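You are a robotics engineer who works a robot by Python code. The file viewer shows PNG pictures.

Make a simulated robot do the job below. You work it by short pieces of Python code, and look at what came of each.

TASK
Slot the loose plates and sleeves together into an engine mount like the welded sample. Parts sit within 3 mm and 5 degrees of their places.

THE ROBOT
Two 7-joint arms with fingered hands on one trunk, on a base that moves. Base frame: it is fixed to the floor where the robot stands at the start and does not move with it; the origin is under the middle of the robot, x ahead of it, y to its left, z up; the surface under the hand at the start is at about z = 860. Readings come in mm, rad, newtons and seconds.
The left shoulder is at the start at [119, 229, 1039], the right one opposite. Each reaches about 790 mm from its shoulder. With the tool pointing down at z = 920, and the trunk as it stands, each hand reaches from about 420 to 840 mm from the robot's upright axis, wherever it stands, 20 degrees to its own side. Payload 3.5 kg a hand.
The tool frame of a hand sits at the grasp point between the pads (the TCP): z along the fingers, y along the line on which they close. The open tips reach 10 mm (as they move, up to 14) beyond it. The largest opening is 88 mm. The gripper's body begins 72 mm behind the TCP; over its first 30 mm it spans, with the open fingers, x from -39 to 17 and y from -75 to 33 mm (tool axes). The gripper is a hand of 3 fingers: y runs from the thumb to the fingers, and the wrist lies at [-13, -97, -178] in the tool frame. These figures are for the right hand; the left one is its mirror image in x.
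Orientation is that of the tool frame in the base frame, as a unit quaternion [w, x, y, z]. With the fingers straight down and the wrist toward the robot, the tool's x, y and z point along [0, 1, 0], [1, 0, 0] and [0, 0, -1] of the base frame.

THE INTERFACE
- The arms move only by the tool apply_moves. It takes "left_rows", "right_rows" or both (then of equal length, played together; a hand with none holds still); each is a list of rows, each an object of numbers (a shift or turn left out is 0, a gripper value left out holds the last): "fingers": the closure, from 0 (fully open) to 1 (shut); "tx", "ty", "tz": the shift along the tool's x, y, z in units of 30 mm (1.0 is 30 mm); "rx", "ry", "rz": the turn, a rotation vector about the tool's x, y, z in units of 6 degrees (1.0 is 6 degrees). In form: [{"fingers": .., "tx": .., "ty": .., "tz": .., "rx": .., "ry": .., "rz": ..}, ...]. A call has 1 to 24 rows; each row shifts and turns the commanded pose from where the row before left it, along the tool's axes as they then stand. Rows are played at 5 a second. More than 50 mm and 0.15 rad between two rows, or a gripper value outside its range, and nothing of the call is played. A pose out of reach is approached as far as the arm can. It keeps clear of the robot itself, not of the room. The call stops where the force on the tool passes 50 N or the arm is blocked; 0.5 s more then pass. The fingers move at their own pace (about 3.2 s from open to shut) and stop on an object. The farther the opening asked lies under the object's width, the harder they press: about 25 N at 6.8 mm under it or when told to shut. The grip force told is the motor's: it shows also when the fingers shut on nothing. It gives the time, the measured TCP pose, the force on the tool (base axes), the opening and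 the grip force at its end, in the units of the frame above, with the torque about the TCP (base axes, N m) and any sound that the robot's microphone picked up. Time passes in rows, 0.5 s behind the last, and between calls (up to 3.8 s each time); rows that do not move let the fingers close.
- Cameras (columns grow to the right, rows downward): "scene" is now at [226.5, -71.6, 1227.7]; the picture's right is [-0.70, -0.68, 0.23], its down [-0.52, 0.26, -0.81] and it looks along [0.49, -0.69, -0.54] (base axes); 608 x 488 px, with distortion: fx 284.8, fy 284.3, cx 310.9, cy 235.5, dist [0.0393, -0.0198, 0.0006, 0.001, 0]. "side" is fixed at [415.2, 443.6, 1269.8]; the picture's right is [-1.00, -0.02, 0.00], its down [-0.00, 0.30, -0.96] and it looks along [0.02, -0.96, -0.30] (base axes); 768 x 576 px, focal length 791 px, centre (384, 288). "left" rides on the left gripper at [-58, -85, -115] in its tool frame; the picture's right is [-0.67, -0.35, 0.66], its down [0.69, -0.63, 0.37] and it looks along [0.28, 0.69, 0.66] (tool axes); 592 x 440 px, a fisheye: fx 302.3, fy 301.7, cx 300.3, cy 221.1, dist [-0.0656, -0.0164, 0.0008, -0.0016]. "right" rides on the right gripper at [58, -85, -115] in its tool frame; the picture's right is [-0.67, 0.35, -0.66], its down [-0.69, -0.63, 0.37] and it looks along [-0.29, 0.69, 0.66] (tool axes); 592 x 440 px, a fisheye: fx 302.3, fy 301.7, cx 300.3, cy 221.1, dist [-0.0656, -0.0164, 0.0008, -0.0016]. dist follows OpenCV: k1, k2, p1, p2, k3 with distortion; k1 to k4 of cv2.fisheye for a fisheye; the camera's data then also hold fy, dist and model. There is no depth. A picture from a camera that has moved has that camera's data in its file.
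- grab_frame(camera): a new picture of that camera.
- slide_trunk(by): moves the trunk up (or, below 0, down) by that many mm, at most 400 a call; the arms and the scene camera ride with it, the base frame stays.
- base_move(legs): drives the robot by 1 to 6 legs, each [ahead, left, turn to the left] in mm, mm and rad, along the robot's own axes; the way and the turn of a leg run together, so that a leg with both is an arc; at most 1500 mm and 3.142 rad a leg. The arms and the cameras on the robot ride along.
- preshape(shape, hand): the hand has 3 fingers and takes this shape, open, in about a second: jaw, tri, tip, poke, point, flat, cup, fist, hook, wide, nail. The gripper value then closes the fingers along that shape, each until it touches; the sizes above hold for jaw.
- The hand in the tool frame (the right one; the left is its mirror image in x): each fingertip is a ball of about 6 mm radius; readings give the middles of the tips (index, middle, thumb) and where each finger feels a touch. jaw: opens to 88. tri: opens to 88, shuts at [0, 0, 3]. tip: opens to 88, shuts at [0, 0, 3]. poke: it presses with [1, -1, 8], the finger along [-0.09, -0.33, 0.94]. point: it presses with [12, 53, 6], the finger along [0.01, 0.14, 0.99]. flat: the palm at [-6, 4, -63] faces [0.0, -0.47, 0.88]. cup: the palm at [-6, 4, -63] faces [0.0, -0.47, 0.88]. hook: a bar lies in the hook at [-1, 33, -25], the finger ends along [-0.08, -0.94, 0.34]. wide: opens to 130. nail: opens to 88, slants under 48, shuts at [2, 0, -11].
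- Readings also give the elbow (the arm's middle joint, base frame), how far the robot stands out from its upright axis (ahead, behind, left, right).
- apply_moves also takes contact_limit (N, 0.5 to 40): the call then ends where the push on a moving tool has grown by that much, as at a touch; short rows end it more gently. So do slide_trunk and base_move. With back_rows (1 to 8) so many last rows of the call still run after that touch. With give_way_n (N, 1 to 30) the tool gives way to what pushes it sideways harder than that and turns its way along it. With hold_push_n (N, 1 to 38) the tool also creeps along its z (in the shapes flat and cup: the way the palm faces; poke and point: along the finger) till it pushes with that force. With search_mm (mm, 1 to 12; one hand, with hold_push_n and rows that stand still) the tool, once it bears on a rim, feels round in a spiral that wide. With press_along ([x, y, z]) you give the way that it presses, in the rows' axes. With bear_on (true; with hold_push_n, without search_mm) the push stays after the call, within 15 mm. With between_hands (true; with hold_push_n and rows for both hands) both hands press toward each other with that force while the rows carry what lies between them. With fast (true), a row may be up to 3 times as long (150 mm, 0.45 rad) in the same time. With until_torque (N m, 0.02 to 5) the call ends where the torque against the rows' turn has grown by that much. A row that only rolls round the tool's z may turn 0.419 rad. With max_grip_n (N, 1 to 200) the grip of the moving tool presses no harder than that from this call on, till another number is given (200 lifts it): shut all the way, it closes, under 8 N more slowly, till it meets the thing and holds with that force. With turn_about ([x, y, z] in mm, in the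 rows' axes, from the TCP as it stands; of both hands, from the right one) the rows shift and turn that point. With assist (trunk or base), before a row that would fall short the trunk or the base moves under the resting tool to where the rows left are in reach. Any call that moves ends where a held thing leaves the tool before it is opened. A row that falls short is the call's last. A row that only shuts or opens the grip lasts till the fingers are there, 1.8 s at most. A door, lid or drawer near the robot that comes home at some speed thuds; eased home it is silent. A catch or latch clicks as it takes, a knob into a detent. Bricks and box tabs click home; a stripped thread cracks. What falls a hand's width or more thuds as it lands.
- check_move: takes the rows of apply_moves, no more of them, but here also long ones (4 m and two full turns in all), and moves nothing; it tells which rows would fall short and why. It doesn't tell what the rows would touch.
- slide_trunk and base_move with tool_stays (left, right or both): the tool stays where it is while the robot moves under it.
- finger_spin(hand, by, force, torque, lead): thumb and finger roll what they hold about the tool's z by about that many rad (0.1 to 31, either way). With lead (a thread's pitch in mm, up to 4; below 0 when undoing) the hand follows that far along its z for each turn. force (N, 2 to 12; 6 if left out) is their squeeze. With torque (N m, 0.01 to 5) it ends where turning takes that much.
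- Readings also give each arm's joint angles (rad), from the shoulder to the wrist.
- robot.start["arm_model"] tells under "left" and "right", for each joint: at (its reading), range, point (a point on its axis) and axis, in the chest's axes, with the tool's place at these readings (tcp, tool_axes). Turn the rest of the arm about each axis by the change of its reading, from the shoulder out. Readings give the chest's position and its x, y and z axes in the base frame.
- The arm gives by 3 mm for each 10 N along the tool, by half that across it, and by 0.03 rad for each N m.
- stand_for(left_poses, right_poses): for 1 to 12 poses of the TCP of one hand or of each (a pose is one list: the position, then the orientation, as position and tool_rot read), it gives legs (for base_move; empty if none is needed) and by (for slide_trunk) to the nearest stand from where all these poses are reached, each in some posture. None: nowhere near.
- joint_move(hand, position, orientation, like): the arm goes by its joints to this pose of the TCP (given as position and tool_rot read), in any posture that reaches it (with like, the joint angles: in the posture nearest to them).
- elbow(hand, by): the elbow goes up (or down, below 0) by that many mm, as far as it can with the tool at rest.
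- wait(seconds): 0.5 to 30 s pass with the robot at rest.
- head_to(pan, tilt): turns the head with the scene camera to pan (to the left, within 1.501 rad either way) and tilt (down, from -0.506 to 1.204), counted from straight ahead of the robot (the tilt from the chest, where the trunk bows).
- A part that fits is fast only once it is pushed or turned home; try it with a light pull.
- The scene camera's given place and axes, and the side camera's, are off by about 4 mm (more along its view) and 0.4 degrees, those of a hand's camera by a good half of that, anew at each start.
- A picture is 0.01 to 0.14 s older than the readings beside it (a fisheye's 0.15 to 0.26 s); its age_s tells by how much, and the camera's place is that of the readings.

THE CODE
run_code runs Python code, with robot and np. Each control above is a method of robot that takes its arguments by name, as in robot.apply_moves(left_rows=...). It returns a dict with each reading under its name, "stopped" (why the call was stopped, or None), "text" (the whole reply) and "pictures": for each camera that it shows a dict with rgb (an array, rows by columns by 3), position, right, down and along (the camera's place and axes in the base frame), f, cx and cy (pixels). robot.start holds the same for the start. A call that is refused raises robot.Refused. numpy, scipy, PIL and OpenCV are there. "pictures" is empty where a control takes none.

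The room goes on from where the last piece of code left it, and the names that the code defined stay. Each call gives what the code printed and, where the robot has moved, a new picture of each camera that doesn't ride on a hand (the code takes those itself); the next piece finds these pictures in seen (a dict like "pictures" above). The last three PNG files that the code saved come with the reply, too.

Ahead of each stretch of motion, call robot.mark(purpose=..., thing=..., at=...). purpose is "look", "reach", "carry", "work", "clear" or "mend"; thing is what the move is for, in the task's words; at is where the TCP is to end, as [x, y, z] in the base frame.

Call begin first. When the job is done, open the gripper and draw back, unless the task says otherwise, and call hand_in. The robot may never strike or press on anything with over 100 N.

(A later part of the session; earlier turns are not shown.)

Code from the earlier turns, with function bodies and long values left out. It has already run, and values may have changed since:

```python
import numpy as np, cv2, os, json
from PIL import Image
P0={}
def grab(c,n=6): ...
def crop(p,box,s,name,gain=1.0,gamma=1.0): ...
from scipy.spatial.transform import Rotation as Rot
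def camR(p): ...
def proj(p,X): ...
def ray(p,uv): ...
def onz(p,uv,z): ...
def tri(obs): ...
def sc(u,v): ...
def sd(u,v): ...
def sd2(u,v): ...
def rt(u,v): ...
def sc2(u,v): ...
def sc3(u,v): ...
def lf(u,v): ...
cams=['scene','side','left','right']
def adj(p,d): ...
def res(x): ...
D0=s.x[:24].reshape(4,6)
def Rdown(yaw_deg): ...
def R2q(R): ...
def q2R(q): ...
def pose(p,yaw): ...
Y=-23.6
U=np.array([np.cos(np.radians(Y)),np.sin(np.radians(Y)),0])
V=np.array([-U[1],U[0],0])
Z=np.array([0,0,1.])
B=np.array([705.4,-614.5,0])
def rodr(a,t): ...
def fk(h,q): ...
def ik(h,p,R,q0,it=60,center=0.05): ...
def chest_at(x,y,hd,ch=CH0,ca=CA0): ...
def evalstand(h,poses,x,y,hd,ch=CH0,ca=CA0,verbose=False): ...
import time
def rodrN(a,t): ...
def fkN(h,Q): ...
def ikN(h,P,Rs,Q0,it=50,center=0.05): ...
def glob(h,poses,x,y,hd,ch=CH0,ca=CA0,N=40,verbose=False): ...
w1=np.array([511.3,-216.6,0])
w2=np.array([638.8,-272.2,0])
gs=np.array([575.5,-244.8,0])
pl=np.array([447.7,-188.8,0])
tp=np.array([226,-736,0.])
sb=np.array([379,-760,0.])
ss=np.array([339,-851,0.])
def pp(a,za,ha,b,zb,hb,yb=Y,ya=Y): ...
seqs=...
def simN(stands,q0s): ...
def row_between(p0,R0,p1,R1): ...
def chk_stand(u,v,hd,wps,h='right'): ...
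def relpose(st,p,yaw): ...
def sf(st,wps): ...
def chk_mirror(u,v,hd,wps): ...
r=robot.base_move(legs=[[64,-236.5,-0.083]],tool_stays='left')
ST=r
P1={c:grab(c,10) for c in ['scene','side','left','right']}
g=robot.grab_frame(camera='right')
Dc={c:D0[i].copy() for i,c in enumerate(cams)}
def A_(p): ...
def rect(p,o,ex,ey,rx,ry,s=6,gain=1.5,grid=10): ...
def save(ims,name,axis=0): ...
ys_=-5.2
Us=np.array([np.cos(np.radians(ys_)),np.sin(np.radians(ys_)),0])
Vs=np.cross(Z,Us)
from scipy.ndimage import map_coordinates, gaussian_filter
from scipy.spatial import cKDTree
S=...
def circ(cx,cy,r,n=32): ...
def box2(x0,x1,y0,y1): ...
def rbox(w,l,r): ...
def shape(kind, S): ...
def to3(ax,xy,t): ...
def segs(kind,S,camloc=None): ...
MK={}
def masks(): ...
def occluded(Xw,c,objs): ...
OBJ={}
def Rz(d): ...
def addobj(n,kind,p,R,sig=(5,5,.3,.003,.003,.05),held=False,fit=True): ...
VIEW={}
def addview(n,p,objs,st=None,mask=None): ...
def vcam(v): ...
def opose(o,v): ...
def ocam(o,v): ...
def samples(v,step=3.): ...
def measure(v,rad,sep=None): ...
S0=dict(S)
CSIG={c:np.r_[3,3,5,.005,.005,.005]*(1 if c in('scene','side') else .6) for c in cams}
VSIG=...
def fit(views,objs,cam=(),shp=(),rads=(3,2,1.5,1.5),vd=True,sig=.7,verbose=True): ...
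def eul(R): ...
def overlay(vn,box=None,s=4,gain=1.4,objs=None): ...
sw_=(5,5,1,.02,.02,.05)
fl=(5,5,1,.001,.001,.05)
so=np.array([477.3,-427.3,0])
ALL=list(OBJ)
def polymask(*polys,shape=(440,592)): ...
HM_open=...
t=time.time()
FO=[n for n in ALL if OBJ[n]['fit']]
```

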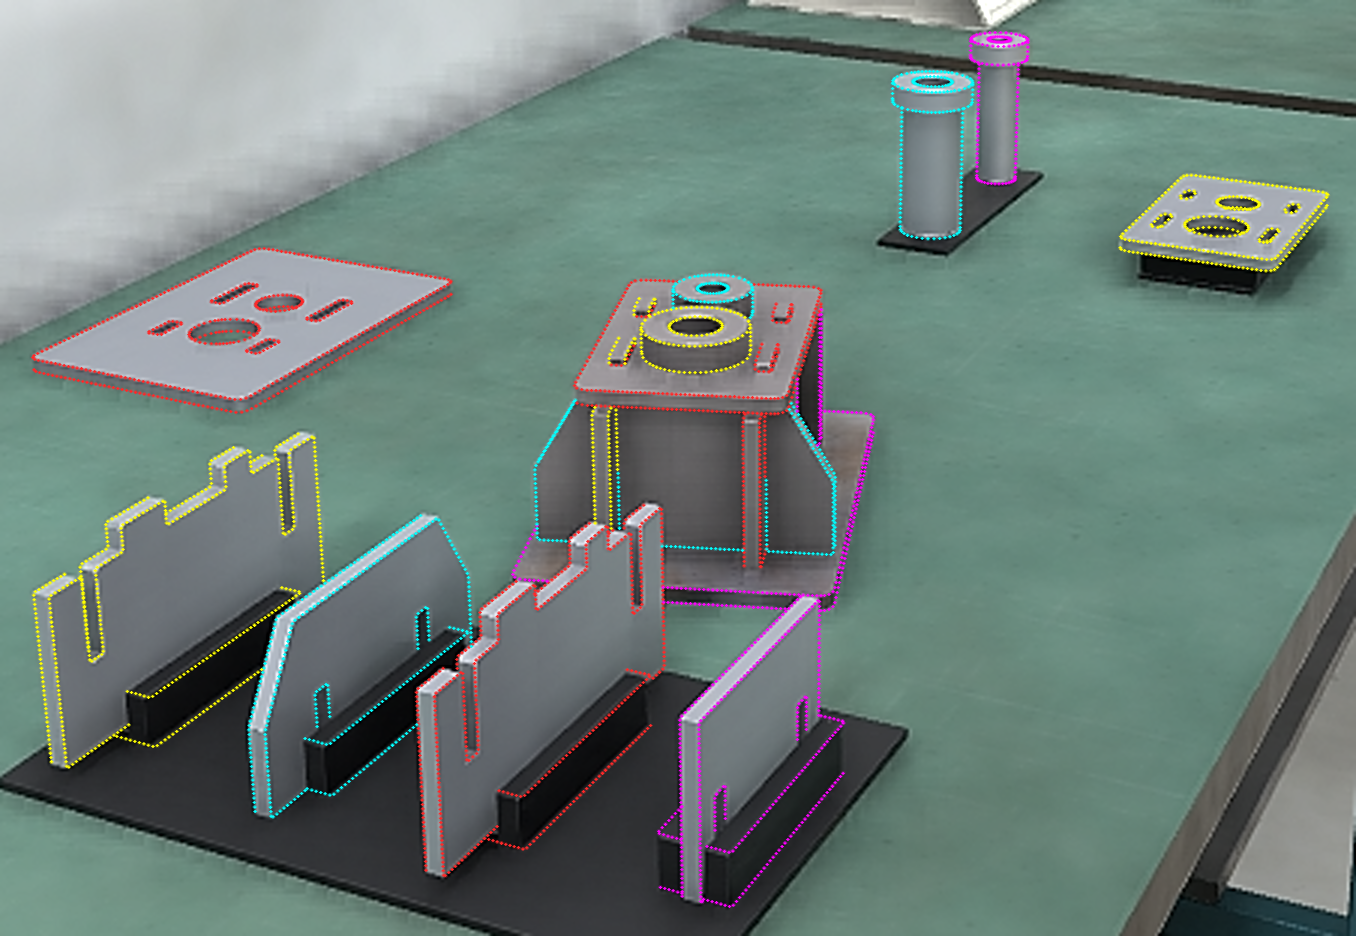

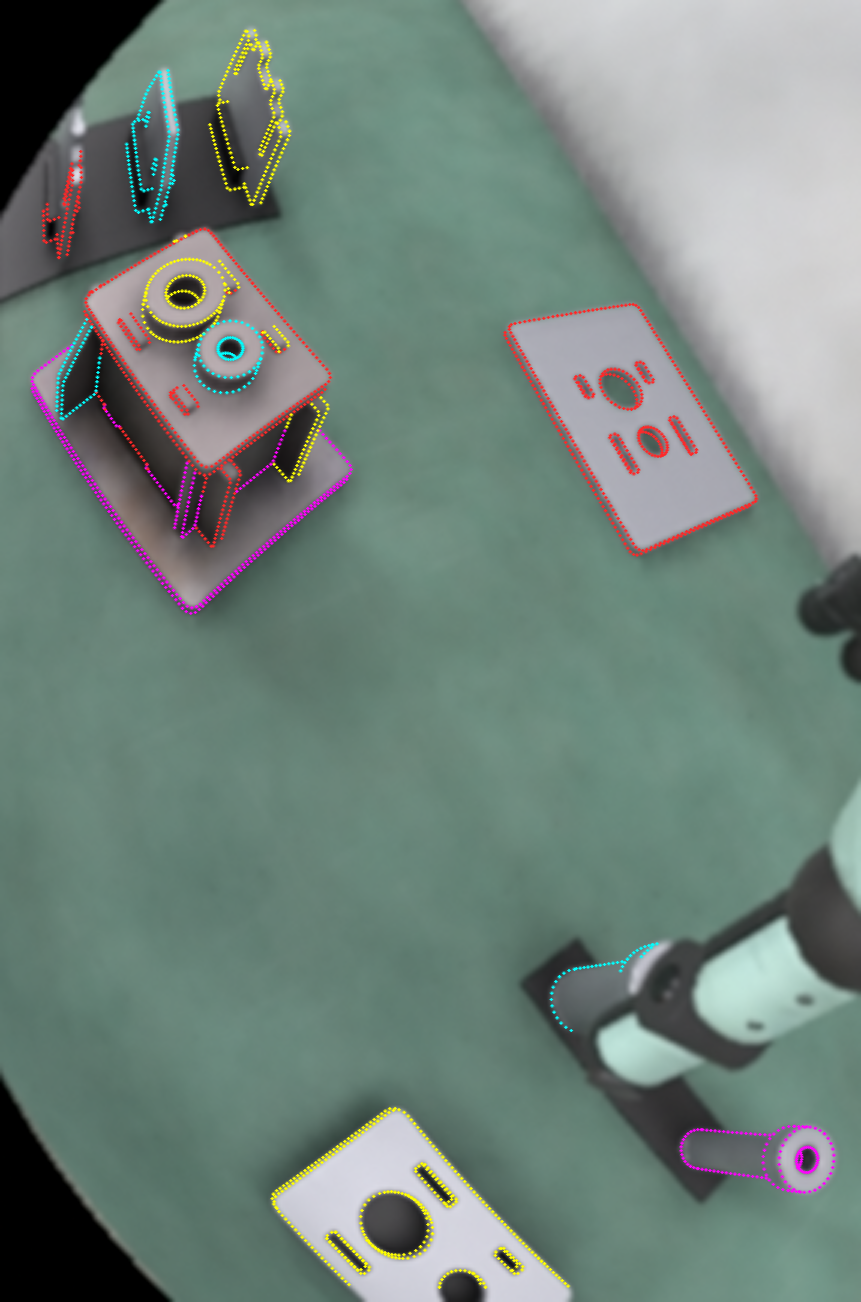

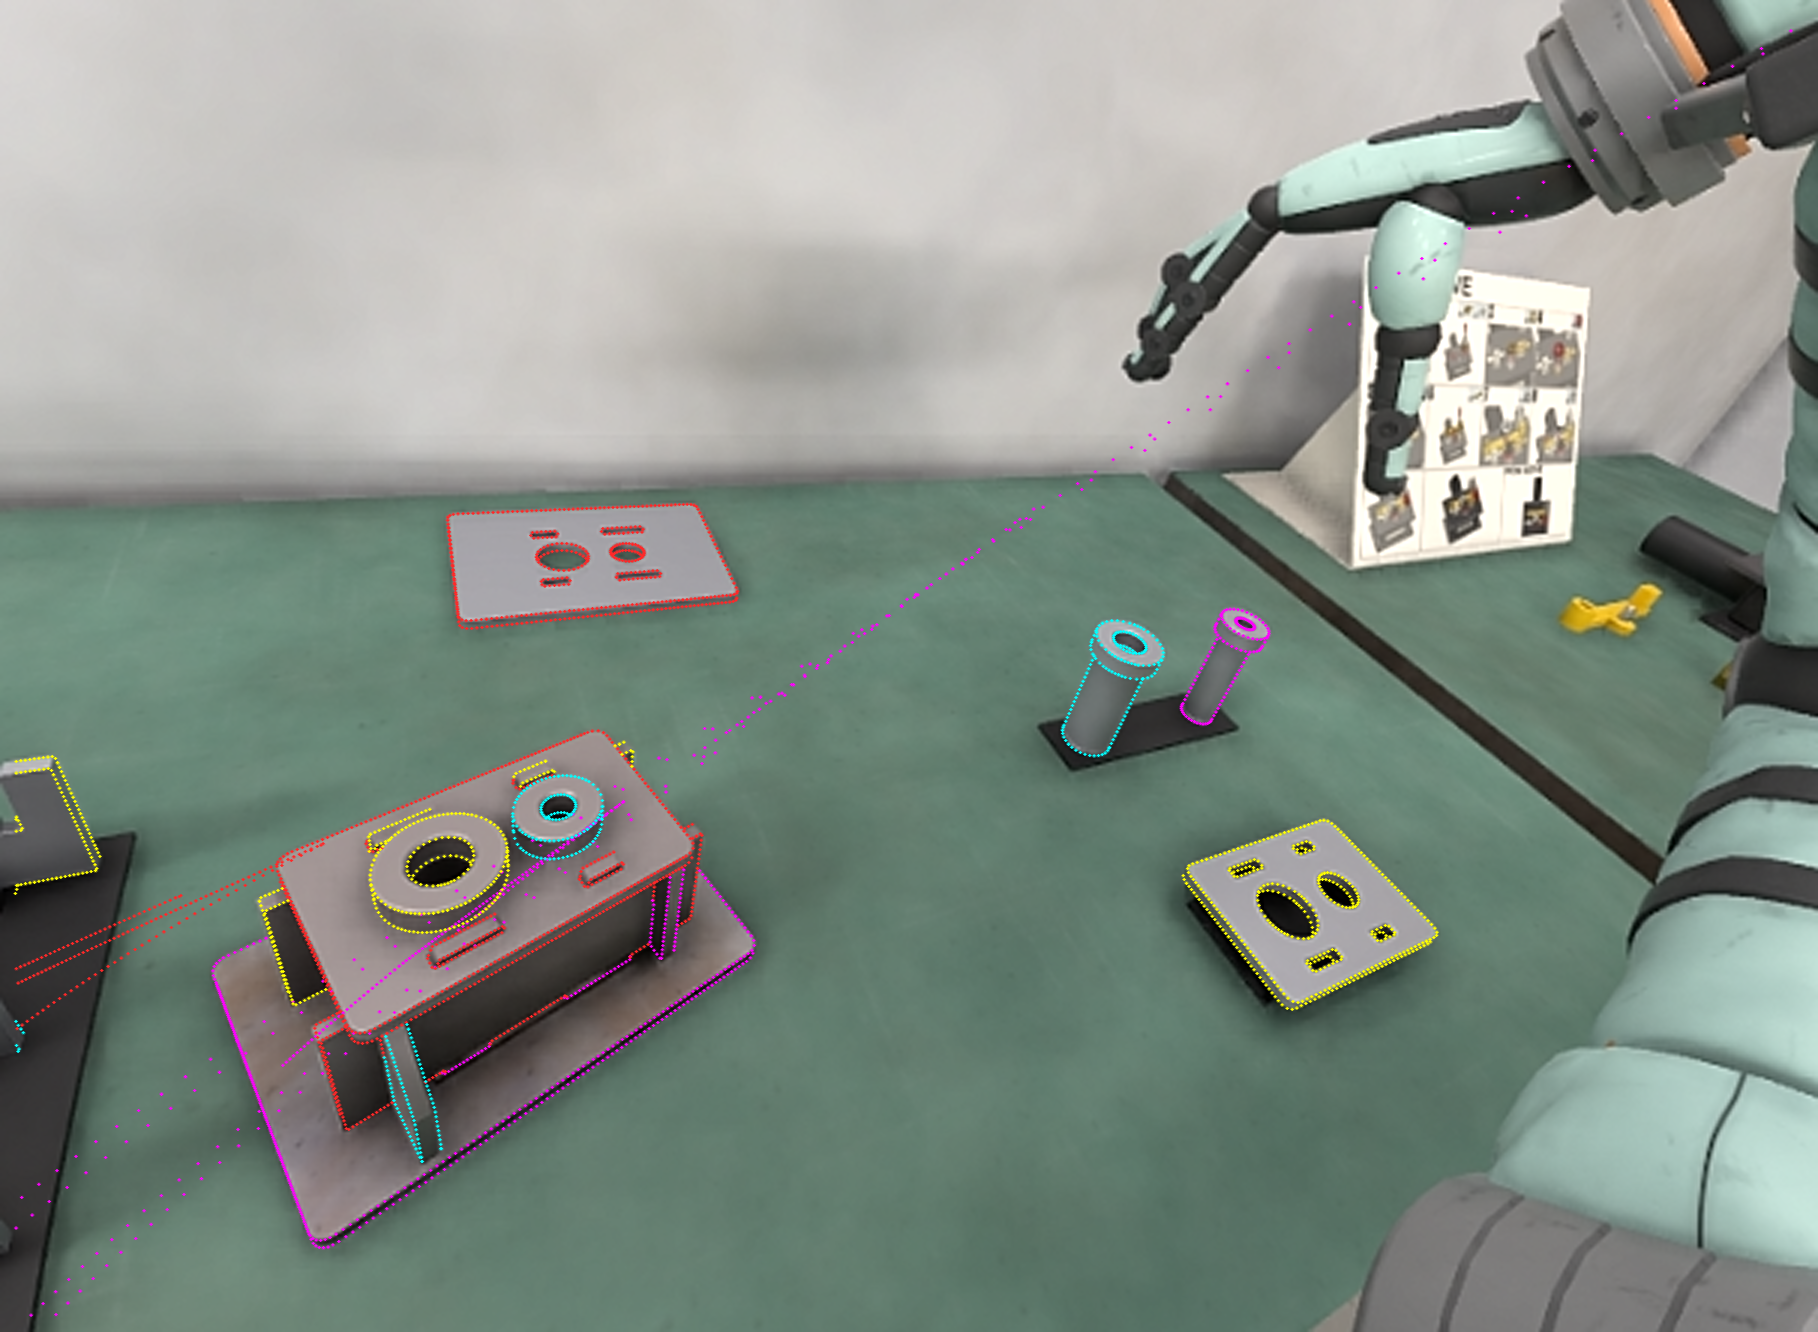

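```python
_proj=proj
def proj(p,X):
    uv=_proj(p,X)
    if p.get('model')=='radial':
        d=np.atleast_2d(X)-p['position']; bad=d@p['along']<.5*np.linalg.norm(d,axis=1)
        uv[bad]=-1000
    return uv
fit(list(VIEW),FO,cams,shp=list(S),rads=(1.5,1.5),verbose=False)
for n in ['w1','w2','gus','plain','base','top']: print(n,OBJ[n]['p'],eul(OBJ[n]['R']))
def chest(st): return np.array(st['chest position']),np.array(st['chest axes']).T
c,A=chest(ST); q0=np.array(ST['right_joint angles'])
for tgt in [OBJ['w2']['p']*[1,1,0]+1010*Z,OBJ['w2']['p']*[1,1,0]+1050*Z-100*V,OBJ['w2']['p']*[1,1,0]+1050*Z-200*V+50*U]:
    q1,e,mg,el=ik('right',A.T@(tgt-c),A.T@Rdown(Y),[2.16,0.83,-1.5,1.92,1.87,-1.89,2.44]); print(tgt,q1,e,mg)
    for s in np.linspace(0,1,9):
        p_,R_,ps,_=fk('right',q0+(q1-q0)*s); pw=A@p_+c; a=np.array(ST['right_position']); d=(tgt-a)/np.linalg.norm(tgt-a)
        print('  ',pw.round(),round(np.linalg.norm(np.cross(pw-a,d))),round(pw@U),(A@R_)[:,2],(A@ps[3]+c).round())
```

```text
w1 [ 511.8  -215.85  869.29] [  0.04  -0.08 -23.62]
w2 [ 640.   -271.9   869.32] [  0.14  -0.01 -23.51]
gus [ 575.98 -243.96  863.89] [ -0.08  -0.27 -23.56]
plain [ 447.71 -187.78  863.89] [  0.04  -0.26 -23.6 ]
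base [ 706.58 -614.65  865.9 ] [  0.01  -0.01 -23.59]
top [ 224.73 -735.85  880.94] [  0.     0.   -23.58]
[ 640.  -271.9 1010. ] [ 2.3   0.62 -1.42  1.45  2.07 -2.03  2.3 ] 3.199139086419918e-13 0.6627203983187888
   [ 342. -651. 1136.] 5 574 [ 0. -0. -1.] [ 105. -778. 1094.]
   [ 360. -694. 1106.] 49 608 [ 0.04  0.27 -0.96] [ 103. -787. 1042.]
   [ 403. -712. 1059.] 110 654 [ 0.06  0.53 -0.85] [ 133. -791.  986.]
   [ 470. -684. 1014.] 156 705 [-0.01  0.71 -0.7 ] [ 194. -781.  942.]
   [ 542. -606.  987.] 163 740 [-0.14  0.78 -0.61] [ 275. -754.  927.]
   [ 594. -494.  981.] 127 742 [-0.29  0.73 -0.62] [ 356. -707.  949.]
   [ 615. -381.  983.] 69 716 [-0.36  0.57 -0.74] [ 418. -646. 1004.]
   [ 621. -301.  986.] 32 690 [-0.27  0.31 -0.91] [ 446. -577. 1081.]
   [ 640. -272. 1010.] 0 695 [-0. -0. -1.] [ 432. -508. 1165.]
[ 599.97 -363.53 1050.  ] [ 2.39  0.95 -1.45  1.75  2.18 -2.04  2.28] 4.3449748077761406e-13 0.5796361607052551
   [ 342. -651. 1136.] 5 574 [ 0. -0. -1.] [ 105. -778. 1094.]
   [ 362. -676. 1108.] 38 603 [ 0.02  0.21 -0.98] [ 110. -787. 1052.]
   [ 401. -681. 1073.] 81 640 [ 0.02  0.42 -0.91] [ 141. -791. 1010.]
   [ 454. -653. 1043.] 109 678 [-0.04  0.56 -0.83] [ 194. -787.  981.]
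   [ 509. -593. 1027.] 109 703 [-0.13  0.62 -0.77] [ 260. -769.  975.]
   [ 549. -511. 1023.] 82 708 [-0.22  0.58 -0.78] [ 327. -738.  998.]
   [ 571. -431. 1025.] 46 696 [-0.26  0.45 -0.86] [ 378. -696. 1048.]
   [ 583. -377. 1029.] 25 685 [-0.19  0.25 -0.95] [ 401. -646. 1118.]
   [ 600. -364. 1050.] 0 695 [-0. -0. -1.] [ 388. -596. 1196.]
[ 605.75 -475.19 1050.  ] [ 2.19  1.24 -1.28  1.83  2.11 -2.07  2.07] 9.17618892968211e-13 0.6784912507858138
   [ 342. -651. 1136.] 5 574 [ 0. -0. -1.] [ 105. -778. 1094.]
   [ 365. -671. 1111.] 32 603 [ 0.01  0.15 -0.99] [ 114. -785. 1062.]
   [ 400. -676. 1082.] 64 637 [ 0.    0.29 -0.96] [ 140. -790. 1032.]
   [ 444. -662. 1055.] 84 672 [-0.02  0.39 -0.92] [ 180. -790. 1011.]
   [ 490. -628. 1036.] 85 701 [-0.07  0.44 -0.9 ] [ 229. -781. 1005.]
   [ 532. -579. 1027.] 69 720 [-0.11  0.42 -0.9 ] [ 279. -764. 1018.]
   [ 564. -528. 1026.] 45 729 [-0.13  0.33 -0.93] [ 323. -740. 1050.]
   [ 588. -490. 1032.] 23 735 [-0.1   0.19 -0.98] [ 350. -710. 1098.]
   [ 606. -475. 1050.] 0 745 [-0. -0. -1.] [ 355. -678. 1156.]
at 6 s; pictures: none, as the robot has not moved
```

```python
for tgt in [(600,-420,1100),(590,-440,1120),(570,-480,1120),(620,-380,1110)]:
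    tgt=np.array(tgt,float)
    q1,e,mg,el=ik('right',A.T@(tgt-c),A.T@Rdown(Y),[2.16,0.83,-1.5,1.92,1.87,-1.89,2.44]); 
    E=np.array([A@fk('right',q0+(q1-q0)*s)[2][3]+c for s in np.linspace(0,1,21)]); T=np.array([A@fk('right',q0+(q1-q0)*s)[0]+c for s in np.linspace(0,1,21)])
    print(tgt,q1,round(mg,2),E[E[:,2].argmin()],T[T[:,2].argmin()],E[-1])
```

```text
[ 600. -420. 1100.] [ 2.42  1.09 -1.4   1.7   2.26 -2.11  2.13] 0.55 [ 227.63 -780.99  992.2 ] [ 518.65 -584.45 1045.22] [ 362.59 -629.98 1202.44]
[ 590. -440. 1120.] [ 2.47  1.15 -1.42  1.69  2.31 -2.14  2.09] 0.5 [ 227.01 -781.48 1000.87] [ 512.72 -586.8  1055.83] [ 347.01 -641.86 1209.28]
[ 570. -480. 1120.] [ 2.44  1.29 -1.37  1.79  2.33 -2.17  2.07] 0.53 [ 218.04 -783.47 1017.44] [ 496.85 -594.63 1063.94] [ 324.02 -675.14 1197.96]
[ 620. -380. 1110.] [ 2.45  0.94 -1.42  1.53  2.26 -2.12  2.12] 0.52 [ 236.98 -777.    974.44] [ 537.06 -582.2  1038.51] [ 381.11 -588.54 1210.78]
at 6 s; pictures: none, as the robot has not moved
```

```python
tgt=np.array([580,-460,1120.])
q1,e,mg,el=ik('right',A.T@(tgt-c),A.T@Rdown(Y),[2.16,0.83,-1.5,1.92,1.87,-1.89,2.44]); print(q1)
robot.mark(purpose='reach',thing='far side plate in the rack',at=[640,-272,911])
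ST=robot.joint_move(hand='right',position=tgt.tolist(),orientation=R2q(Rdown(Y)),like=q1.tolist())
print(ST['text'])
p=grab('right',6); addview('right2',p,ALL,ST,HM_open)
fit(['right2'],[],rads=(3,2,1.5))
save(overlay('right2',(0,0,592,440),2),'a.png')
```

```text
[ 2.46  1.22 -1.4   1.75  2.32 -2.15  2.08]
time_s: 11.3
left_position: [460.5, -68.2, 1185.9]
left_tool_rot: [0.001, 0.706, 0.708, -0.002]
left_wrist_force: [0.1, -0.1, -0.8]
left_ft_torque: [0.03, -0.01, 0.0]
left_finger_gap: 87.8
left_grip_force: 0.0
left_shape: jaw
left_fingertips: [[-4.4, 49.2, 2.4], [9.2, 49.6, 3.2], [-1.1, -50.4, 1.2]]
left_joint angles: [2.972, 1.506, -1.573, 1.984, -1.972, 2.225, -2.772]
left_elbow: [293.7, 185.3, 1227.6]
right_position: [579.4, -460.5, 1119.4]
right_tool_rot: [-0.002, 0.836, 0.549, 0.0]
right_wrist_force: [0.5, -0.2, -0.7]
right_ft_torque: [0.03, 0.0, -0.01]
right_finger_gap: 87.7
right_grip_force: 0.1
right_shape: jaw
right_fingertips: [[5.1, 49.6, 2.5], [-8.6, 50.3, 3.1], [0.0, -50.2, 0.7]]
right_joint angles: [2.485, 1.22, -1.415, 1.747, 2.335, -2.149, 2.082]
right_elbow: [332.4, -663.4, 1207.5]
trunk travel left (down, up): [-106.0, 349.0]
robot x, y, heading: [51.1, -246.5, -0.081]
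stands out: [602.0, 250.0, 513.0, 458.0]
chest position: [122.2, -248.3, 1015.7]
chest axes: [[0.9451, -0.0759, -0.3178], [0.08, 0.9968, -0.0002], [0.3168, -0.0252, 0.9482]]
head pan, tilt: [-0.829, 0.365]
view right2 [-0.55 -0.64 -0.57] [-0.13  0.14 -0.09] {'w2': (52, 0.1), 'gus': (35, 0.19), 'base': (50, 0.16), 'Stop': (99, 0.2), 'Sbig': (41, 0.13), 'Ssmall': (38, 0.08), 'Sbase': (68, 0.13)}
at 11 s; pictures: scene, side, a.png
```

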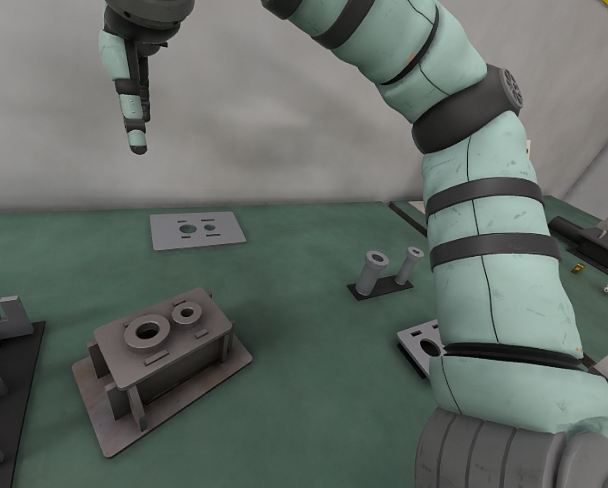

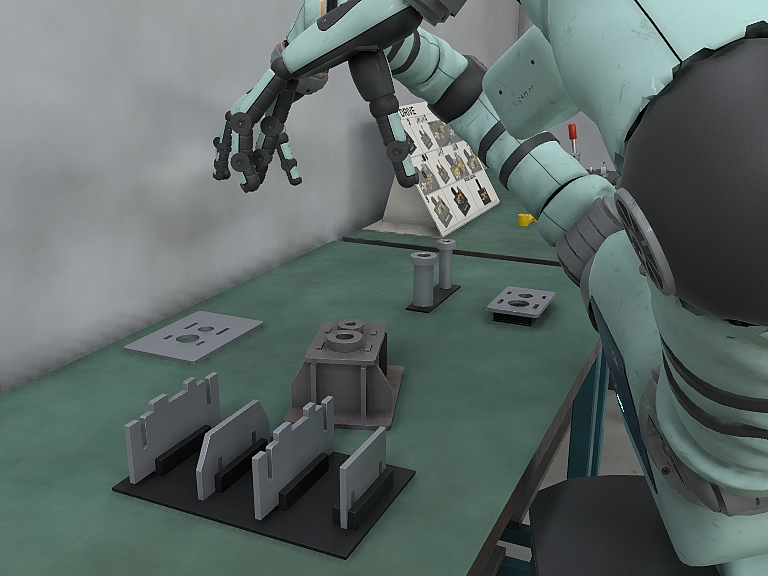

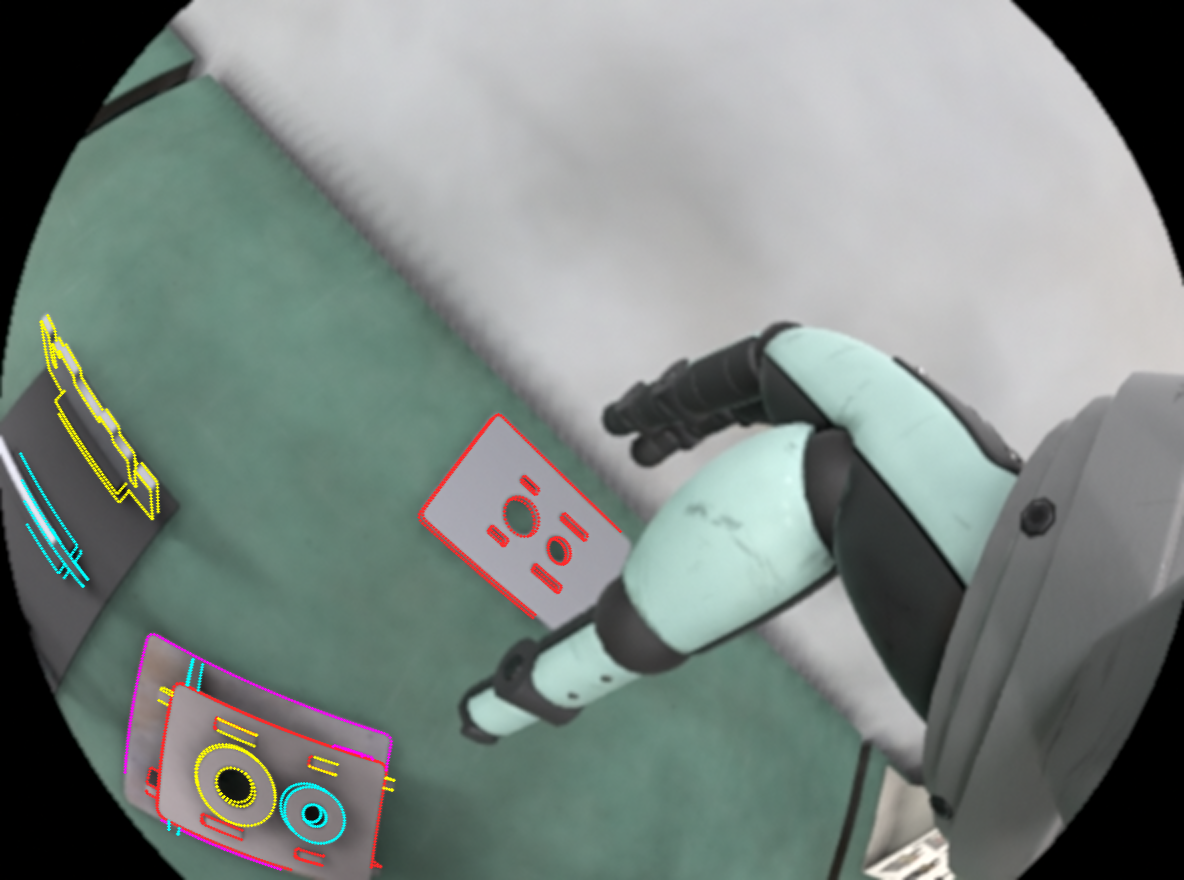

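```python
CMD=[tgt.copy(),Rdown(Y)]
def chk(wps):
    p,R=CMD; rows=[]
    for q,yw in wps:
        R1=Rdown(yw) if np.isscalar(yw) else yw; rows.append(row_between(p,R,q,R1)); p,R=q,R1
    return robot.check_move(right_rows=rows)['text'].split('\n')[0]
print(chk(seqs[0]+seqs[1])); print(chk(seqs[0][3:]+seqs[2])); print(chk(seqs[2]+seqs[3])); print(chk(seqs[3][3:]+seqs[4])); print(chk(seqs[4][3:]+seqs[5]+seqs[6]))
fit(list(VIEW),FO,cams,shp=list(S),rads=(1.5,1.5))
```

```text
every row is in reach
every row is in reach
right hand would fall short: row 9 (row 9: the arm would meet the robot's body; short by 12.0 mm and 0.0 rad; another posture of the arm reaches the last pose; with assist the robot looks for a place from which the rows are in reach)
right hand would fall short: row 5 (row 5: joint 4, 6 at its end (1 is at the shoulder); short by 32.0 mm and 0.0 rad; another posture of the arm reaches the last pose; with assist the robot looks for a place from which the rows are in reach)
every row is in reach
cam scene [ 1.69  2.52 -9.09] [ 0.21  0.03 -0.24] +- [1.26 1.06 1.14]
cam side [-2.48 -0.96  1.85] [0.31 0.15 0.1 ] +- [1.54 1.02 1.96]
cam left [ 0.75 -0.84  1.2 ] [ 0.03 -0.05 -0.01] +- [1.28 1.11 1.34]
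cam right [-0.25  0.33 -1.02] [-0.02 -0.04  0.03] +- [0.9  1.   0.95]
view scene0 [-0.08  0.06 -0.03] [ 0.05 -0.01 -0.06] {'w1': (67, 0.13), 'w2': (29, 0.14), 'gus': (42, 0.17), 'plain': (63, 0.12), 'base': (28, 0.07), 'top': (84, 0.11), 'big': (54, 0.12), 'small': (36, 0.15), 'Stop': (42, 0.1), 'Sbig': (49, 0.08), 'Ssmall': (40, 0.1), 'Sbase': (16, 0.04)}
view side0 [-0. -0.  0.] [0. 0. 0.] {'w1': (149, 0.14), 'w2': (163, 0.13), 'gus': (114, 0.09), 'plain': (96, 0.06), 'base': (226, 0.1), 'top': (119, 0.11), 'big': (67, 0.17), 'small': (53, 0.23), 'Stop': (74, 0.25), 'Sbig': (65, 0.2), 'Ssmall': (41, 0.24), 'Sbase': (45, 0.18)}
view left0 [-1.09  2.41 -1.36] [0.09 0.05 0.02] {'w1': (43, 0.14), 'w2': (17, 0.14), 'gus': (36, 0.16), 'plain': (35, 0.06), 'base': (15, 0.06), 'Stop': (9, 0.02), 'Sbig': (12, 0.07), 'Sbase': (4, 0.03)}
view right0 [ 1.22  1.01 -0.04] [-0.08 -0.05 -0.08] {'w1': (29, 0.24), 'w2': (10, 0.11), 'gus': (8, 0.32), 'plain': (35, 0.23), 'big': (55, 0.18), 'small': (20, 0.11), 'Stop': (39, 0.13), 'Sbig': (42, 0.25), 'Ssmall': (40, 0.15), 'Sbase': (36, 0.07)}
view scene1 [ 0.22  0.25 -0.09] [ 0.05  0.02 -0.05] {'w2': (31, 0.08), 'gus': (2, 0.13), 'base': (155, 0.08), 'top': (138, 0.06), 'big': (100, 0.11), 'small': (84, 0.08), 'Stop': (131, 0.07), 'Sbig': (84, 0.18), 'Ssmall': (66, 0.12), 'Sbase': (148, 0.1)}
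view right1 [-0.03  0.19  0.2 ] [ 0.06 -0.03  0.1 ] {'w1': (1, 0.39), 'w2': (2, 0.34), 'gus': (2, 0.78), 'base': (52, 0.09), 'top': (74, 0.09), 'big': (19, 0.19), 'small': (70, 0.16), 'Stop': (27, 0.07), 'Sbig': (39, 0.24), 'Ssmall': (38, 0.17), 'Sbase': (8, 0.13)}
view left1 [ 0.18 -0.33  0.18] [-0.03 -0.08 -0.02] {'w1': (44, 0.11), 'w2': (17, 0.11), 'gus': (36, 0.15), 'plain': (36, 0.04), 'base': (14, 0.18), 'Stop': (10, 0.09), 'Sbig': (19, 0.25), 'Sbase': (3, 0.11)}
view right2 [-0.12 -0.28 -0.22] [-0.03  0.03 -0.03] {'w2': (53, 0.09), 'gus': (35, 0.19), 'base': (50, 0.09), 'Stop': (102, 0.11), 'Sbig': (42, 0.12), 'Ssmall': (37, 0.06), 'Sbase': (67, 0.06)}
obj w1 [ 511.38 -216.33  869.27] [  0.02  -0.09 -23.71] +- [1.02 1.04 0.43] [0.22 0.2  0.14]
obj w2 [ 639.58 -272.44  869.31] [  0.12  -0.02 -23.63] +- [1.07 1.02 0.43] [0.2  0.23 0.15]
obj gus [ 575.52 -244.41  863.84] [ -0.01  -0.14 -23.64] +- [1.04 1.04 0.45] [0.34 0.29 0.22]
obj plain [ 447.26 -188.21  863.89] [  0.03  -0.24 -23.65] +- [1.03 1.1  0.52] [0.42 0.32 0.21]
obj base [ 705.85 -615.04  865.86] [  0.01  -0.01 -23.67] +- [1.18 1.11 0.5 ] [0.05 0.05 0.19]
obj top [ 223.93 -735.41  881.07] [ -0.     0.   -23.63] +- [1.13 1.2  0.52] [0.05 0.06 0.24]
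obj big [ 377.33 -757.69  945.97] [-0.11 -0.05  0.  ] +- [1.11 1.25 0.49] [0.25 0.21 0.01]
obj small [ 337.41 -849.71  945.74] [-0.03  0.04 -0.  ] +- [1.18 1.44 0.59] [0.26 0.22 0.01]
obj Stop [ 476.31 -427.11  931.82] [-0.01 -0.   -5.56] +- [0.96 0.95 0.33] [0.05 0.06 0.15]
obj Sbig [ 478.21 -407.25  943.23] [-0.  0. -0.] +- [0.96 0.95 0.34] [0.06 0.06 0.01]
obj Ssmall [ 474.13 -448.89  943.47] [-0. -0.  0.] +- [0.97 0.94 0.35] [0.06 0.06 0.01]
obj Sbase [ 476.45 -427.04  865.6 ] [ 0.   0.  -5.5] +- [0.99 0.97 0.36] [0.05 0.06 0.12]
{'t': 6.08, 'wl': 67.69, 'wh': 59.74, 'hs': 49.91, 'hw': 3.13, 'hd': 29.77, 'ta0': 12.39, 'ta1': 33.66, 'tb0': -32.03, 'tb1': -18.25, 'th': 8.95, 'ba0': 20.0, 'ba1': 36.0, 'bb0': -38.0, 'bb1': -10.0, 'bh': 5.5, 'cw': 40.82, 'ch': 59.18, 'cs': 28.17, 'csw': 3.34, 'cd': 30.29, 'gw': 56.72, 'gh': 30.02, 'gt': 39.79, 'tl': 59.96, 'tw': 40.0, 'sa': 28.29, 'sw': 3.2, 'tsa0': 12.03, 'tsa1': 34.52, 'tsb0': -32.5, 'tsb1': -17.55, 'hb': 20.05, 'hsm': -22.05, 'rb': 16.24, 'rs': 11.06, 'bl': 85.0, 'bw': 60.02, 'bsa0': 19.5, 'bsa1': 36.5, 'bsb0': -38.5, 'bsb1': -9.5, 'bsw': 3.61, 'rbb': 16.17, 'rsb': 11.18, 'fb': 20.85, 'fs': 15.87, 'ob': 15.96, 'os': 10.93, 'ib': 10.21, 'is_': 6.18, 'fh': 10.73, 'sl': 70.6}
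at 11 s; pictures: scene, side
```

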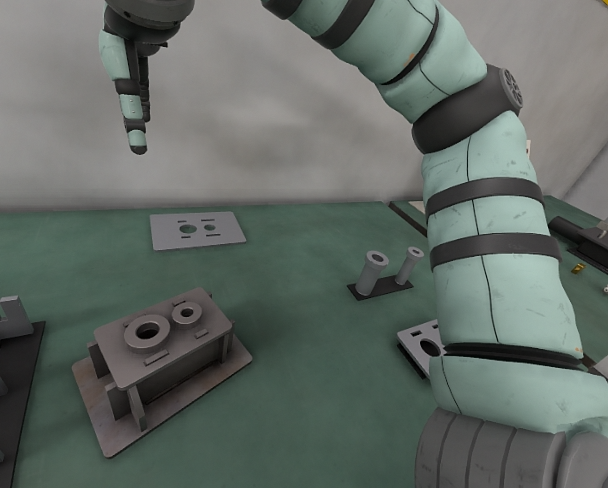

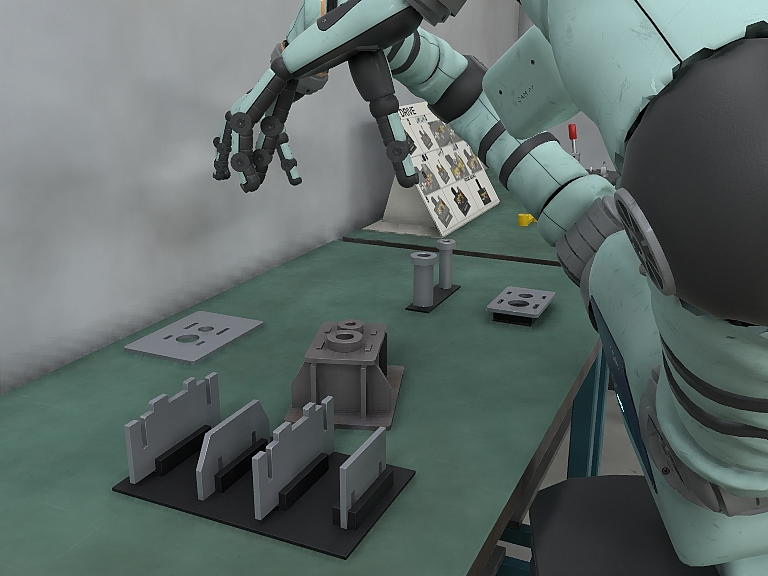

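```python
from scipy.spatial.transform import Slerp
Y=-23.65; U=Rz(Y)[:,0]; V=Rz(Y)[:,1]
def plan(wps,vmax=40,acc=12,vend=None,blend=25,wmax=.13):
    # wps: [(p,R)], from CMD; rounded corners and eased speed; returns the poses of the rows
    Ps=[CMD[0]]+[np.array(w[0],float) for w in wps]; Rs=[CMD[1]]+[w[1] if not np.isscalar(w[1]) else Rdown(w[1]) for w in wps]
    sl=Slerp(np.arange(len(Ps)),Rot.from_matrix(Rs)); Ps=np.array(Ps)
    X=np.c_[Ps,np.arange(len(Ps))]; pts=[X[0]]
    for i in range(1,len(X)):
        if i<len(X)-1:
            la=np.linalg.norm(Ps[i]-Ps[i-1])+1e-6; lb=np.linalg.norm(Ps[i+1]-Ps[i])+1e-6
            a=X[i]+(X[i-1]-X[i])*min(blend/la,.5); b=X[i]+(X[i+1]-X[i])*min(blend/lb,.5)
            pts+=list(np.linspace(pts[-1],a,40)[1:]); pts+=[(1-t)**2*a+2*t*(1-t)*X[i]+t*t*b for t in np.linspace(0,1,20)[1:]]
        else: pts+=list(np.linspace(pts[-1],X[i],40)[1:])
    pts=np.array(pts); RR=sl(np.clip(pts[:,3],0,len(Ps)-1))
    ds=np.maximum(np.linalg.norm(np.diff(pts[:,:3],axis=0),axis=1),(RR[1:]*RR[:-1].inv()).magnitude()*vmax/wmax)+1e-9
    s=np.r_[0,np.cumsum(ds)]; vend=vend or acc
    for n in range(1,200):
        k=np.arange(1,n+1); v=np.minimum(np.minimum(k*acc,vend*(n-k+1)),vmax)
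        if v.sum()>=s[-1]: break
    sk=np.cumsum(v)/v.sum()*s[-1]; q=np.stack([np.interp(sk,s,pts[:,j]) for j in range(4)],1)
    return [(x[:3],sl(np.clip(x[3],0,len(Ps)-1)).as_matrix()) for x in q]
def meas(): return np.array(ST['right_position']),q2R(ST['right_tool_rot'])
TF=Rz(Y)
def rep():
    p,R=meas()
    print('t',ST['time_s'],'stop',ST['stopped'],'| pos',p,'err(u,v,z)',(p-CMD[0])@TF,'rot',np.degrees(Rot.from_matrix(R@CMD[1].T).as_rotvec())@TF,'F',np.array(ST['right_wrist_force'])@TF,'T',np.array(ST['right_ft_torque'])@TF,'gap',ST['right_finger_gap'],ST['right_grip_force'])
    std=('time_s','left_','right_position','right_tool_rot','right_wrist_force:','right_ft_torque:','right_finger_gap','right_grip_force','right_shape','trunk','robot x','stands','chest','head')
    print('   ',' | '.join(l for l in ST['text'].split('\n') if not l.startswith(std)))
def play(poses,f=None,hold=0,**kw):
    global ST
    poses=list(poses); poses+=[poses[-1] if poses else tuple(CMD)]*hold
    rows=[];p,R=CMD
    for q,Rq in poses: rows.append(row_between(p,R,q,Rq)); p,R=q,Rq
    if f is not None:
        for i,x in (f.items() if isinstance(f,dict) else [(0,f)]): rows[i]['fingers']=float(x)
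    for i in range(0,len(rows),24):
        ST=robot.apply_moves(right_rows=rows[i:i+24],**kw)
        CMD[:]=[np.array(x) for x in poses[min(i+23,len(rows)-1)]]
        if ST['stopped']: break
    rep(); return ST
def go(wps,f=None,hold=0,vmax=40,acc=12,vend=None,blend=25,**kw): return play(plan(wps,vmax,acc,vend,blend),f,hold,**kw)
def xy(n): return OBJ[n]['p']*[1,1,0]
go([(xy('w2')+1000*Z,Y),(xy('w2')+955*Z,Y)],f=0.66,vend=8,blend=60)
p=grab('right',6); save(crop(p,(0,0,592,440),2,None,1.4),'a.png')
```

```text
t 14.3 stop None | pos [ 637.9 -273.9  955. ] err(u,v,z) [-0.95 -2.02  0.  ] rot [-0.1   0.06  0.08] F [-0.42 -0.29  0.3 ] T [-0.03  0.01  0.02] gap 29.1 0.0
    right_fingertips: [[4.3, 21.6, 3.7], [-8.8, 20.2, 2.6], [0.6, -21.3, 2.8]] | right_joint angles: [2.295, 0.628, -1.541, 1.559, 1.986, -1.881, 2.342] | right_elbow: [433.2, -516.7, 1159.2] | right joints allow a turn about the tool's z of: [0.873, -2.618]
at 14 s; pictures: scene, side, a.png
```

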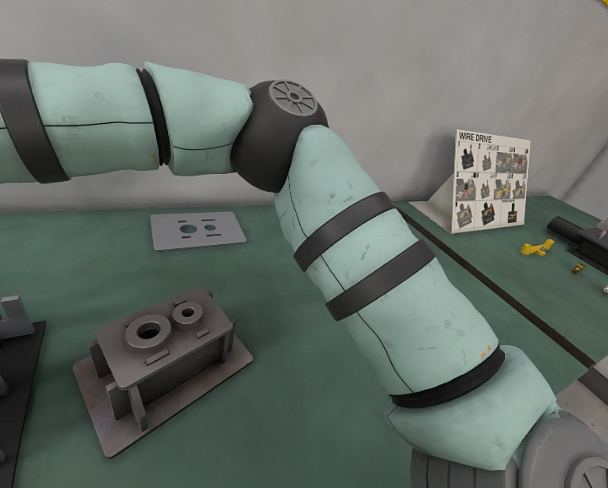

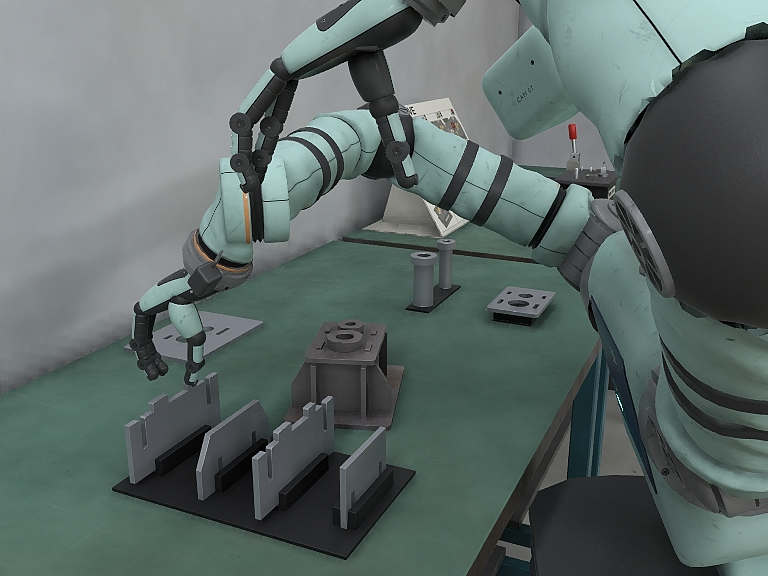

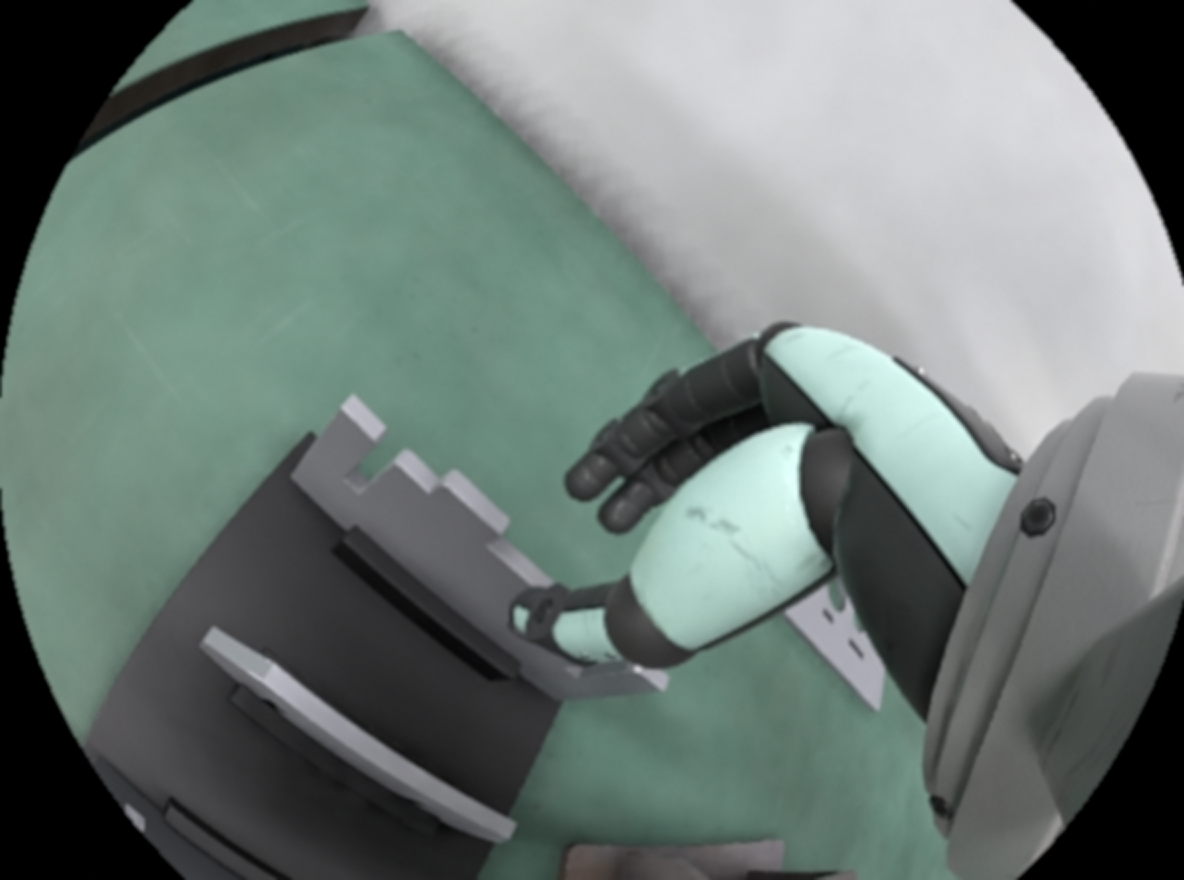

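```python
def mount(pc,st):
    p,R=np.array(st['right_position']),q2R(st['right_tool_rot']); return R.T@(pc['position']-p),camR(pc)@R
np.set_printoptions(precision=4)
print(mount(robot.start['pictures'].get('right',P0['right']),robot.start)); print(mount(P1['right'],r)); print(mount(p,ST)); print(ST['pictures'].keys())
print(robot.grab_frame(camera='right')['text'])
np.set_printoptions(precision=2)
MP,MR=mount(P0['right'],robot.start)
def tcp_of(pc):
    R=camR(pc).T@MR; return pc['position']-R@MP,R
print(tcp_of(p)[0],meas()[0],tcp_of(VIEW['right2']['p'])[0],VIEW['right2']['tp'])
HM30=polymask([(278,232),(330,182),(385,152),(460,170),(592,170),(592,440),(440,440),(440,340),(415,292),(335,338),(285,336),(250,316),(252,293),(305,285),(310,272),(280,255)])
addview('right3',p,ALL,ST,HM30)
fit(['right3'],[],rads=(4,3,2))
fit(list(VIEW),FO,cams,shp=list(S),rads=(1.5,1.5))
save(overlay('right3',(40,170,460,440),3),'a.png')
```

```text
(array([  58.8605,  -86.2605, -113.395 ]), array([[-0.6684,  0.3494, -0.6567],
       [-0.6865, -0.6295,  0.3638],
       [-0.2863,  0.694 ,  0.6606]]))
(array([  57.5507,  -85.3231, -114.194 ]), array([[-0.6694,  0.3473, -0.6567],
       [-0.6856, -0.6292,  0.3662],
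       [-0.286 ,  0.6954,  0.6593]]))
(array([  57.3252,  -86.1014, -114.3018]), array([[-0.6698,  0.3504, -0.6547],
       [-0.6869, -0.6273,  0.367 ],
       [-0.2821,  0.6955,  0.6608]]))
dict_keys([])
taken
[ 637.94 -274.91  955.8 ] [ 637.9 -273.9  955. ] [ 580.16 -461.81 1120.23] [ 579.4 -460.5 1119.4]
view right3 [-0.69 -0.25 -0.47] [-0.02 -0.03 -0.26] {'w1': (4, 0.65), 'w2': (131, 0.19), 'gus': (136, 0.19), 'base': (7, 0.12), 'Sbase': (39, 0.2)}
cam scene [ 1.7   2.76 -8.8 ] [ 0.2   0.02 -0.24] +- [1.26 1.04 1.1 ]
cam side [-2.36 -0.92  2.68] [0.31 0.14 0.1 ] +- [1.45 0.97 1.75]
cam left [ 1.   -0.97  1.09] [ 0.02 -0.06 -0.02] +- [1.23 1.09 1.32]
cam right [-0.84  0.25 -0.98] [ 0.02 -0.08  0.  ] +- [0.79 0.94 0.87]
view scene0 [0.05 0.   0.09] [ 0.05 -0.   -0.06] {'w1': (66, 0.13), 'w2': (28, 0.14), 'gus': (41, 0.17), 'plain': (63, 0.11), 'base': (29, 0.07), 'top': (85, 0.12), 'big': (55, 0.13), 'small': (36, 0.15), 'Stop': (45, 0.1), 'Sbig': (50, 0.08), 'Ssmall': (40, 0.1), 'Sbase': (16, 0.04)}
view side0 [-0. -0.  0.] [0. 0. 0.] {'w1': (150, 0.14), 'w2': (164, 0.12), 'gus': (113, 0.1), 'plain': (96, 0.07), 'base': (226, 0.11), 'top': (120, 0.12), 'big': (67, 0.17), 'small': (53, 0.24), 'Stop': (74, 0.26), 'Sbig': (66, 0.19), 'Ssmall': (41, 0.26), 'Sbase': (45, 0.19)}
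view left0 [-1.09  2.41 -1.34] [0.08 0.04 0.  ] {'w1': (43, 0.11), 'w2': (17, 0.14), 'gus': (36, 0.15), 'plain': (37, 0.06), 'base': (15, 0.07), 'Stop': (9, 0.02), 'Sbig': (13, 0.06), 'Sbase': (4, 0.11)}
view right0 [1.5  1.28 0.1 ] [-0.11 -0.05 -0.06] {'w1': (33, 0.21), 'w2': (10, 0.15), 'gus': (8, 0.28), 'plain': (35, 0.22), 'big': (54, 0.18), 'small': (20, 0.11), 'Stop': (40, 0.13), 'Sbig': (42, 0.25), 'Ssmall': (40, 0.15), 'Sbase': (35, 0.07)}
view scene1 [ 0.17  0.31 -0.1 ] [ 0.05  0.01 -0.05] {'w2': (32, 0.1), 'gus': (2, 0.19), 'base': (154, 0.09), 'top': (137, 0.06), 'big': (100, 0.11), 'small': (84, 0.08), 'Stop': (142, 0.07), 'Sbig': (84, 0.17), 'Ssmall': (65, 0.13), 'Sbase': (155, 0.11)}
view right1 [0.05 0.17 0.19] [ 0.05 -0.03  0.13] {'w1': (1, 0.41), 'w2': (2, 0.21), 'gus': (2, 0.73), 'base': (52, 0.1), 'top': (90, 0.1), 'big': (19, 0.27), 'small': (70, 0.15), 'Stop': (27, 0.07), 'Sbig': (39, 0.23), 'Ssmall': (39, 0.16), 'Sbase': (8, 0.13)}
view left1 [ 0.2  -0.34  0.18] [-0.02 -0.08 -0.03] {'w1': (43, 0.1), 'w2': (17, 0.1), 'gus': (36, 0.14), 'plain': (37, 0.04), 'base': (14, 0.2), 'Stop': (9, 0.07), 'Sbig': (19, 0.22), 'Sbase': (4, 0.08)}
view right2 [-0.04 -0.16 -0.15] [-0.01 -0.    0.05] {'w2': (53, 0.09), 'gus': (35, 0.18), 'base': (51, 0.08), 'Stop': (91, 0.1), 'Sbig': (42, 0.12), 'Ssmall': (37, 0.06), 'Sbase': (67, 0.04)}
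view right3 [-0.23 -0.14 -0.08] [ 0.04 -0.02 -0.14] {'w1': (4, 0.53), 'w2': (132, 0.11), 'gus': (135, 0.12), 'base': (7, 0.11), 'Sbase': (33, 0.21)}
obj w1 [ 511.14 -216.64  869.32] [  0.05  -0.08 -23.69] +- [0.97 1.   0.43] [0.21 0.2  0.13]
obj w2 [ 639.31 -272.74  869.39] [  0.15  -0.14 -23.6 ] +- [1.   0.96 0.42] [0.17 0.19 0.13]
obj gus [ 575.14 -244.74  863.78] [  0.08   0.13 -23.6 ] +- [0.98 0.98 0.45] [0.28 0.2  0.12]
obj plain [ 447.06 -188.51  863.95] [  0.04  -0.21 -23.66] +- [1.   1.06 0.52] [0.42 0.32 0.2 ]
obj base [ 705.42 -615.16  865.89] [  0.01  -0.01 -23.66] +- [1.1  1.03 0.49] [0.05 0.05 0.18]
obj top [ 223.83 -735.16  881.15] [ -0.     0.   -23.64] +- [1.09 1.16 0.5 ] [0.05 0.06 0.24]
obj big [ 377.11 -757.53  945.97] [-0.11 -0.05  0.  ] +- [1.06 1.2  0.49] [0.25 0.21 0.01]
obj small [ 337.19 -849.46  945.73] [-0.04  0.04 -0.  ] +- [1.12 1.36 0.58] [0.26 0.22 0.01]
obj Stop [ 476.07 -427.23  931.8 ] [-0.01 -0.   -5.58] +- [0.93 0.93 0.33] [0.05 0.06 0.15]
obj Sbig [ 477.98 -407.4   943.2 ] [-0. -0. -0.] +- [0.93 0.93 0.34] [0.06 0.06 0.01]
obj Ssmall [ 473.9  -448.99  943.44] [-0. -0.  0.] +- [0.94 0.93 0.35] [0.06 0.06 0.01]
obj Sbase [ 476.23 -427.21  865.62] [ 0.    0.   -5.52] +- [0.96 0.95 0.35] [0.05 0.06 0.11]
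{'t': 6.14, 'wl': 67.68, 'wh': 59.63, 'hs': 49.87, 'hw': 3.14, 'hd': 29.92, 'ta0': 12.29, 'ta1': 33.68, 'tb0': -31.99, 'tb1': -18.22, 'th': 9.02, 'ba0': 20.0, 'ba1': 36.0, 'bb0': -38.0, 'bb1': -10.0, 'bh': 5.5, 'cw': 40.77, 'ch': 59.08, 'cs': 28.14, 'csw': 3.33, 'cd': 30.26, 'gw': 56.73, 'gh': 29.97, 'gt': 39.68, 'tl': 59.91, 'tw': 39.96, 'sa': 28.2, 'sw': 3.05, 'tsa0': 12.0, 'tsa1': 34.52, 'tsb0': -32.5, 'tsb1': -17.56, 'hb': 20.05, 'hsm': -22.02, 'rb': 16.25, 'rs': 11.07, 'bl': 84.92, 'bw': 59.95, 'bsa0': 19.5, 'bsa1': 36.5, 'bsb0': -38.5, 'bsb1': -9.5, 'bsw': 3.61, 'rbb': 16.15, 'rsb': 11.16, 'fb': 20.82, 'fs': 15.86, 'ob': 15.95, 'os': 10.93, 'ib': 10.21, 'is_': 6.19, 'fh': 10.72, 'sl': 70.56}
at 14 s; pictures: a.png
```

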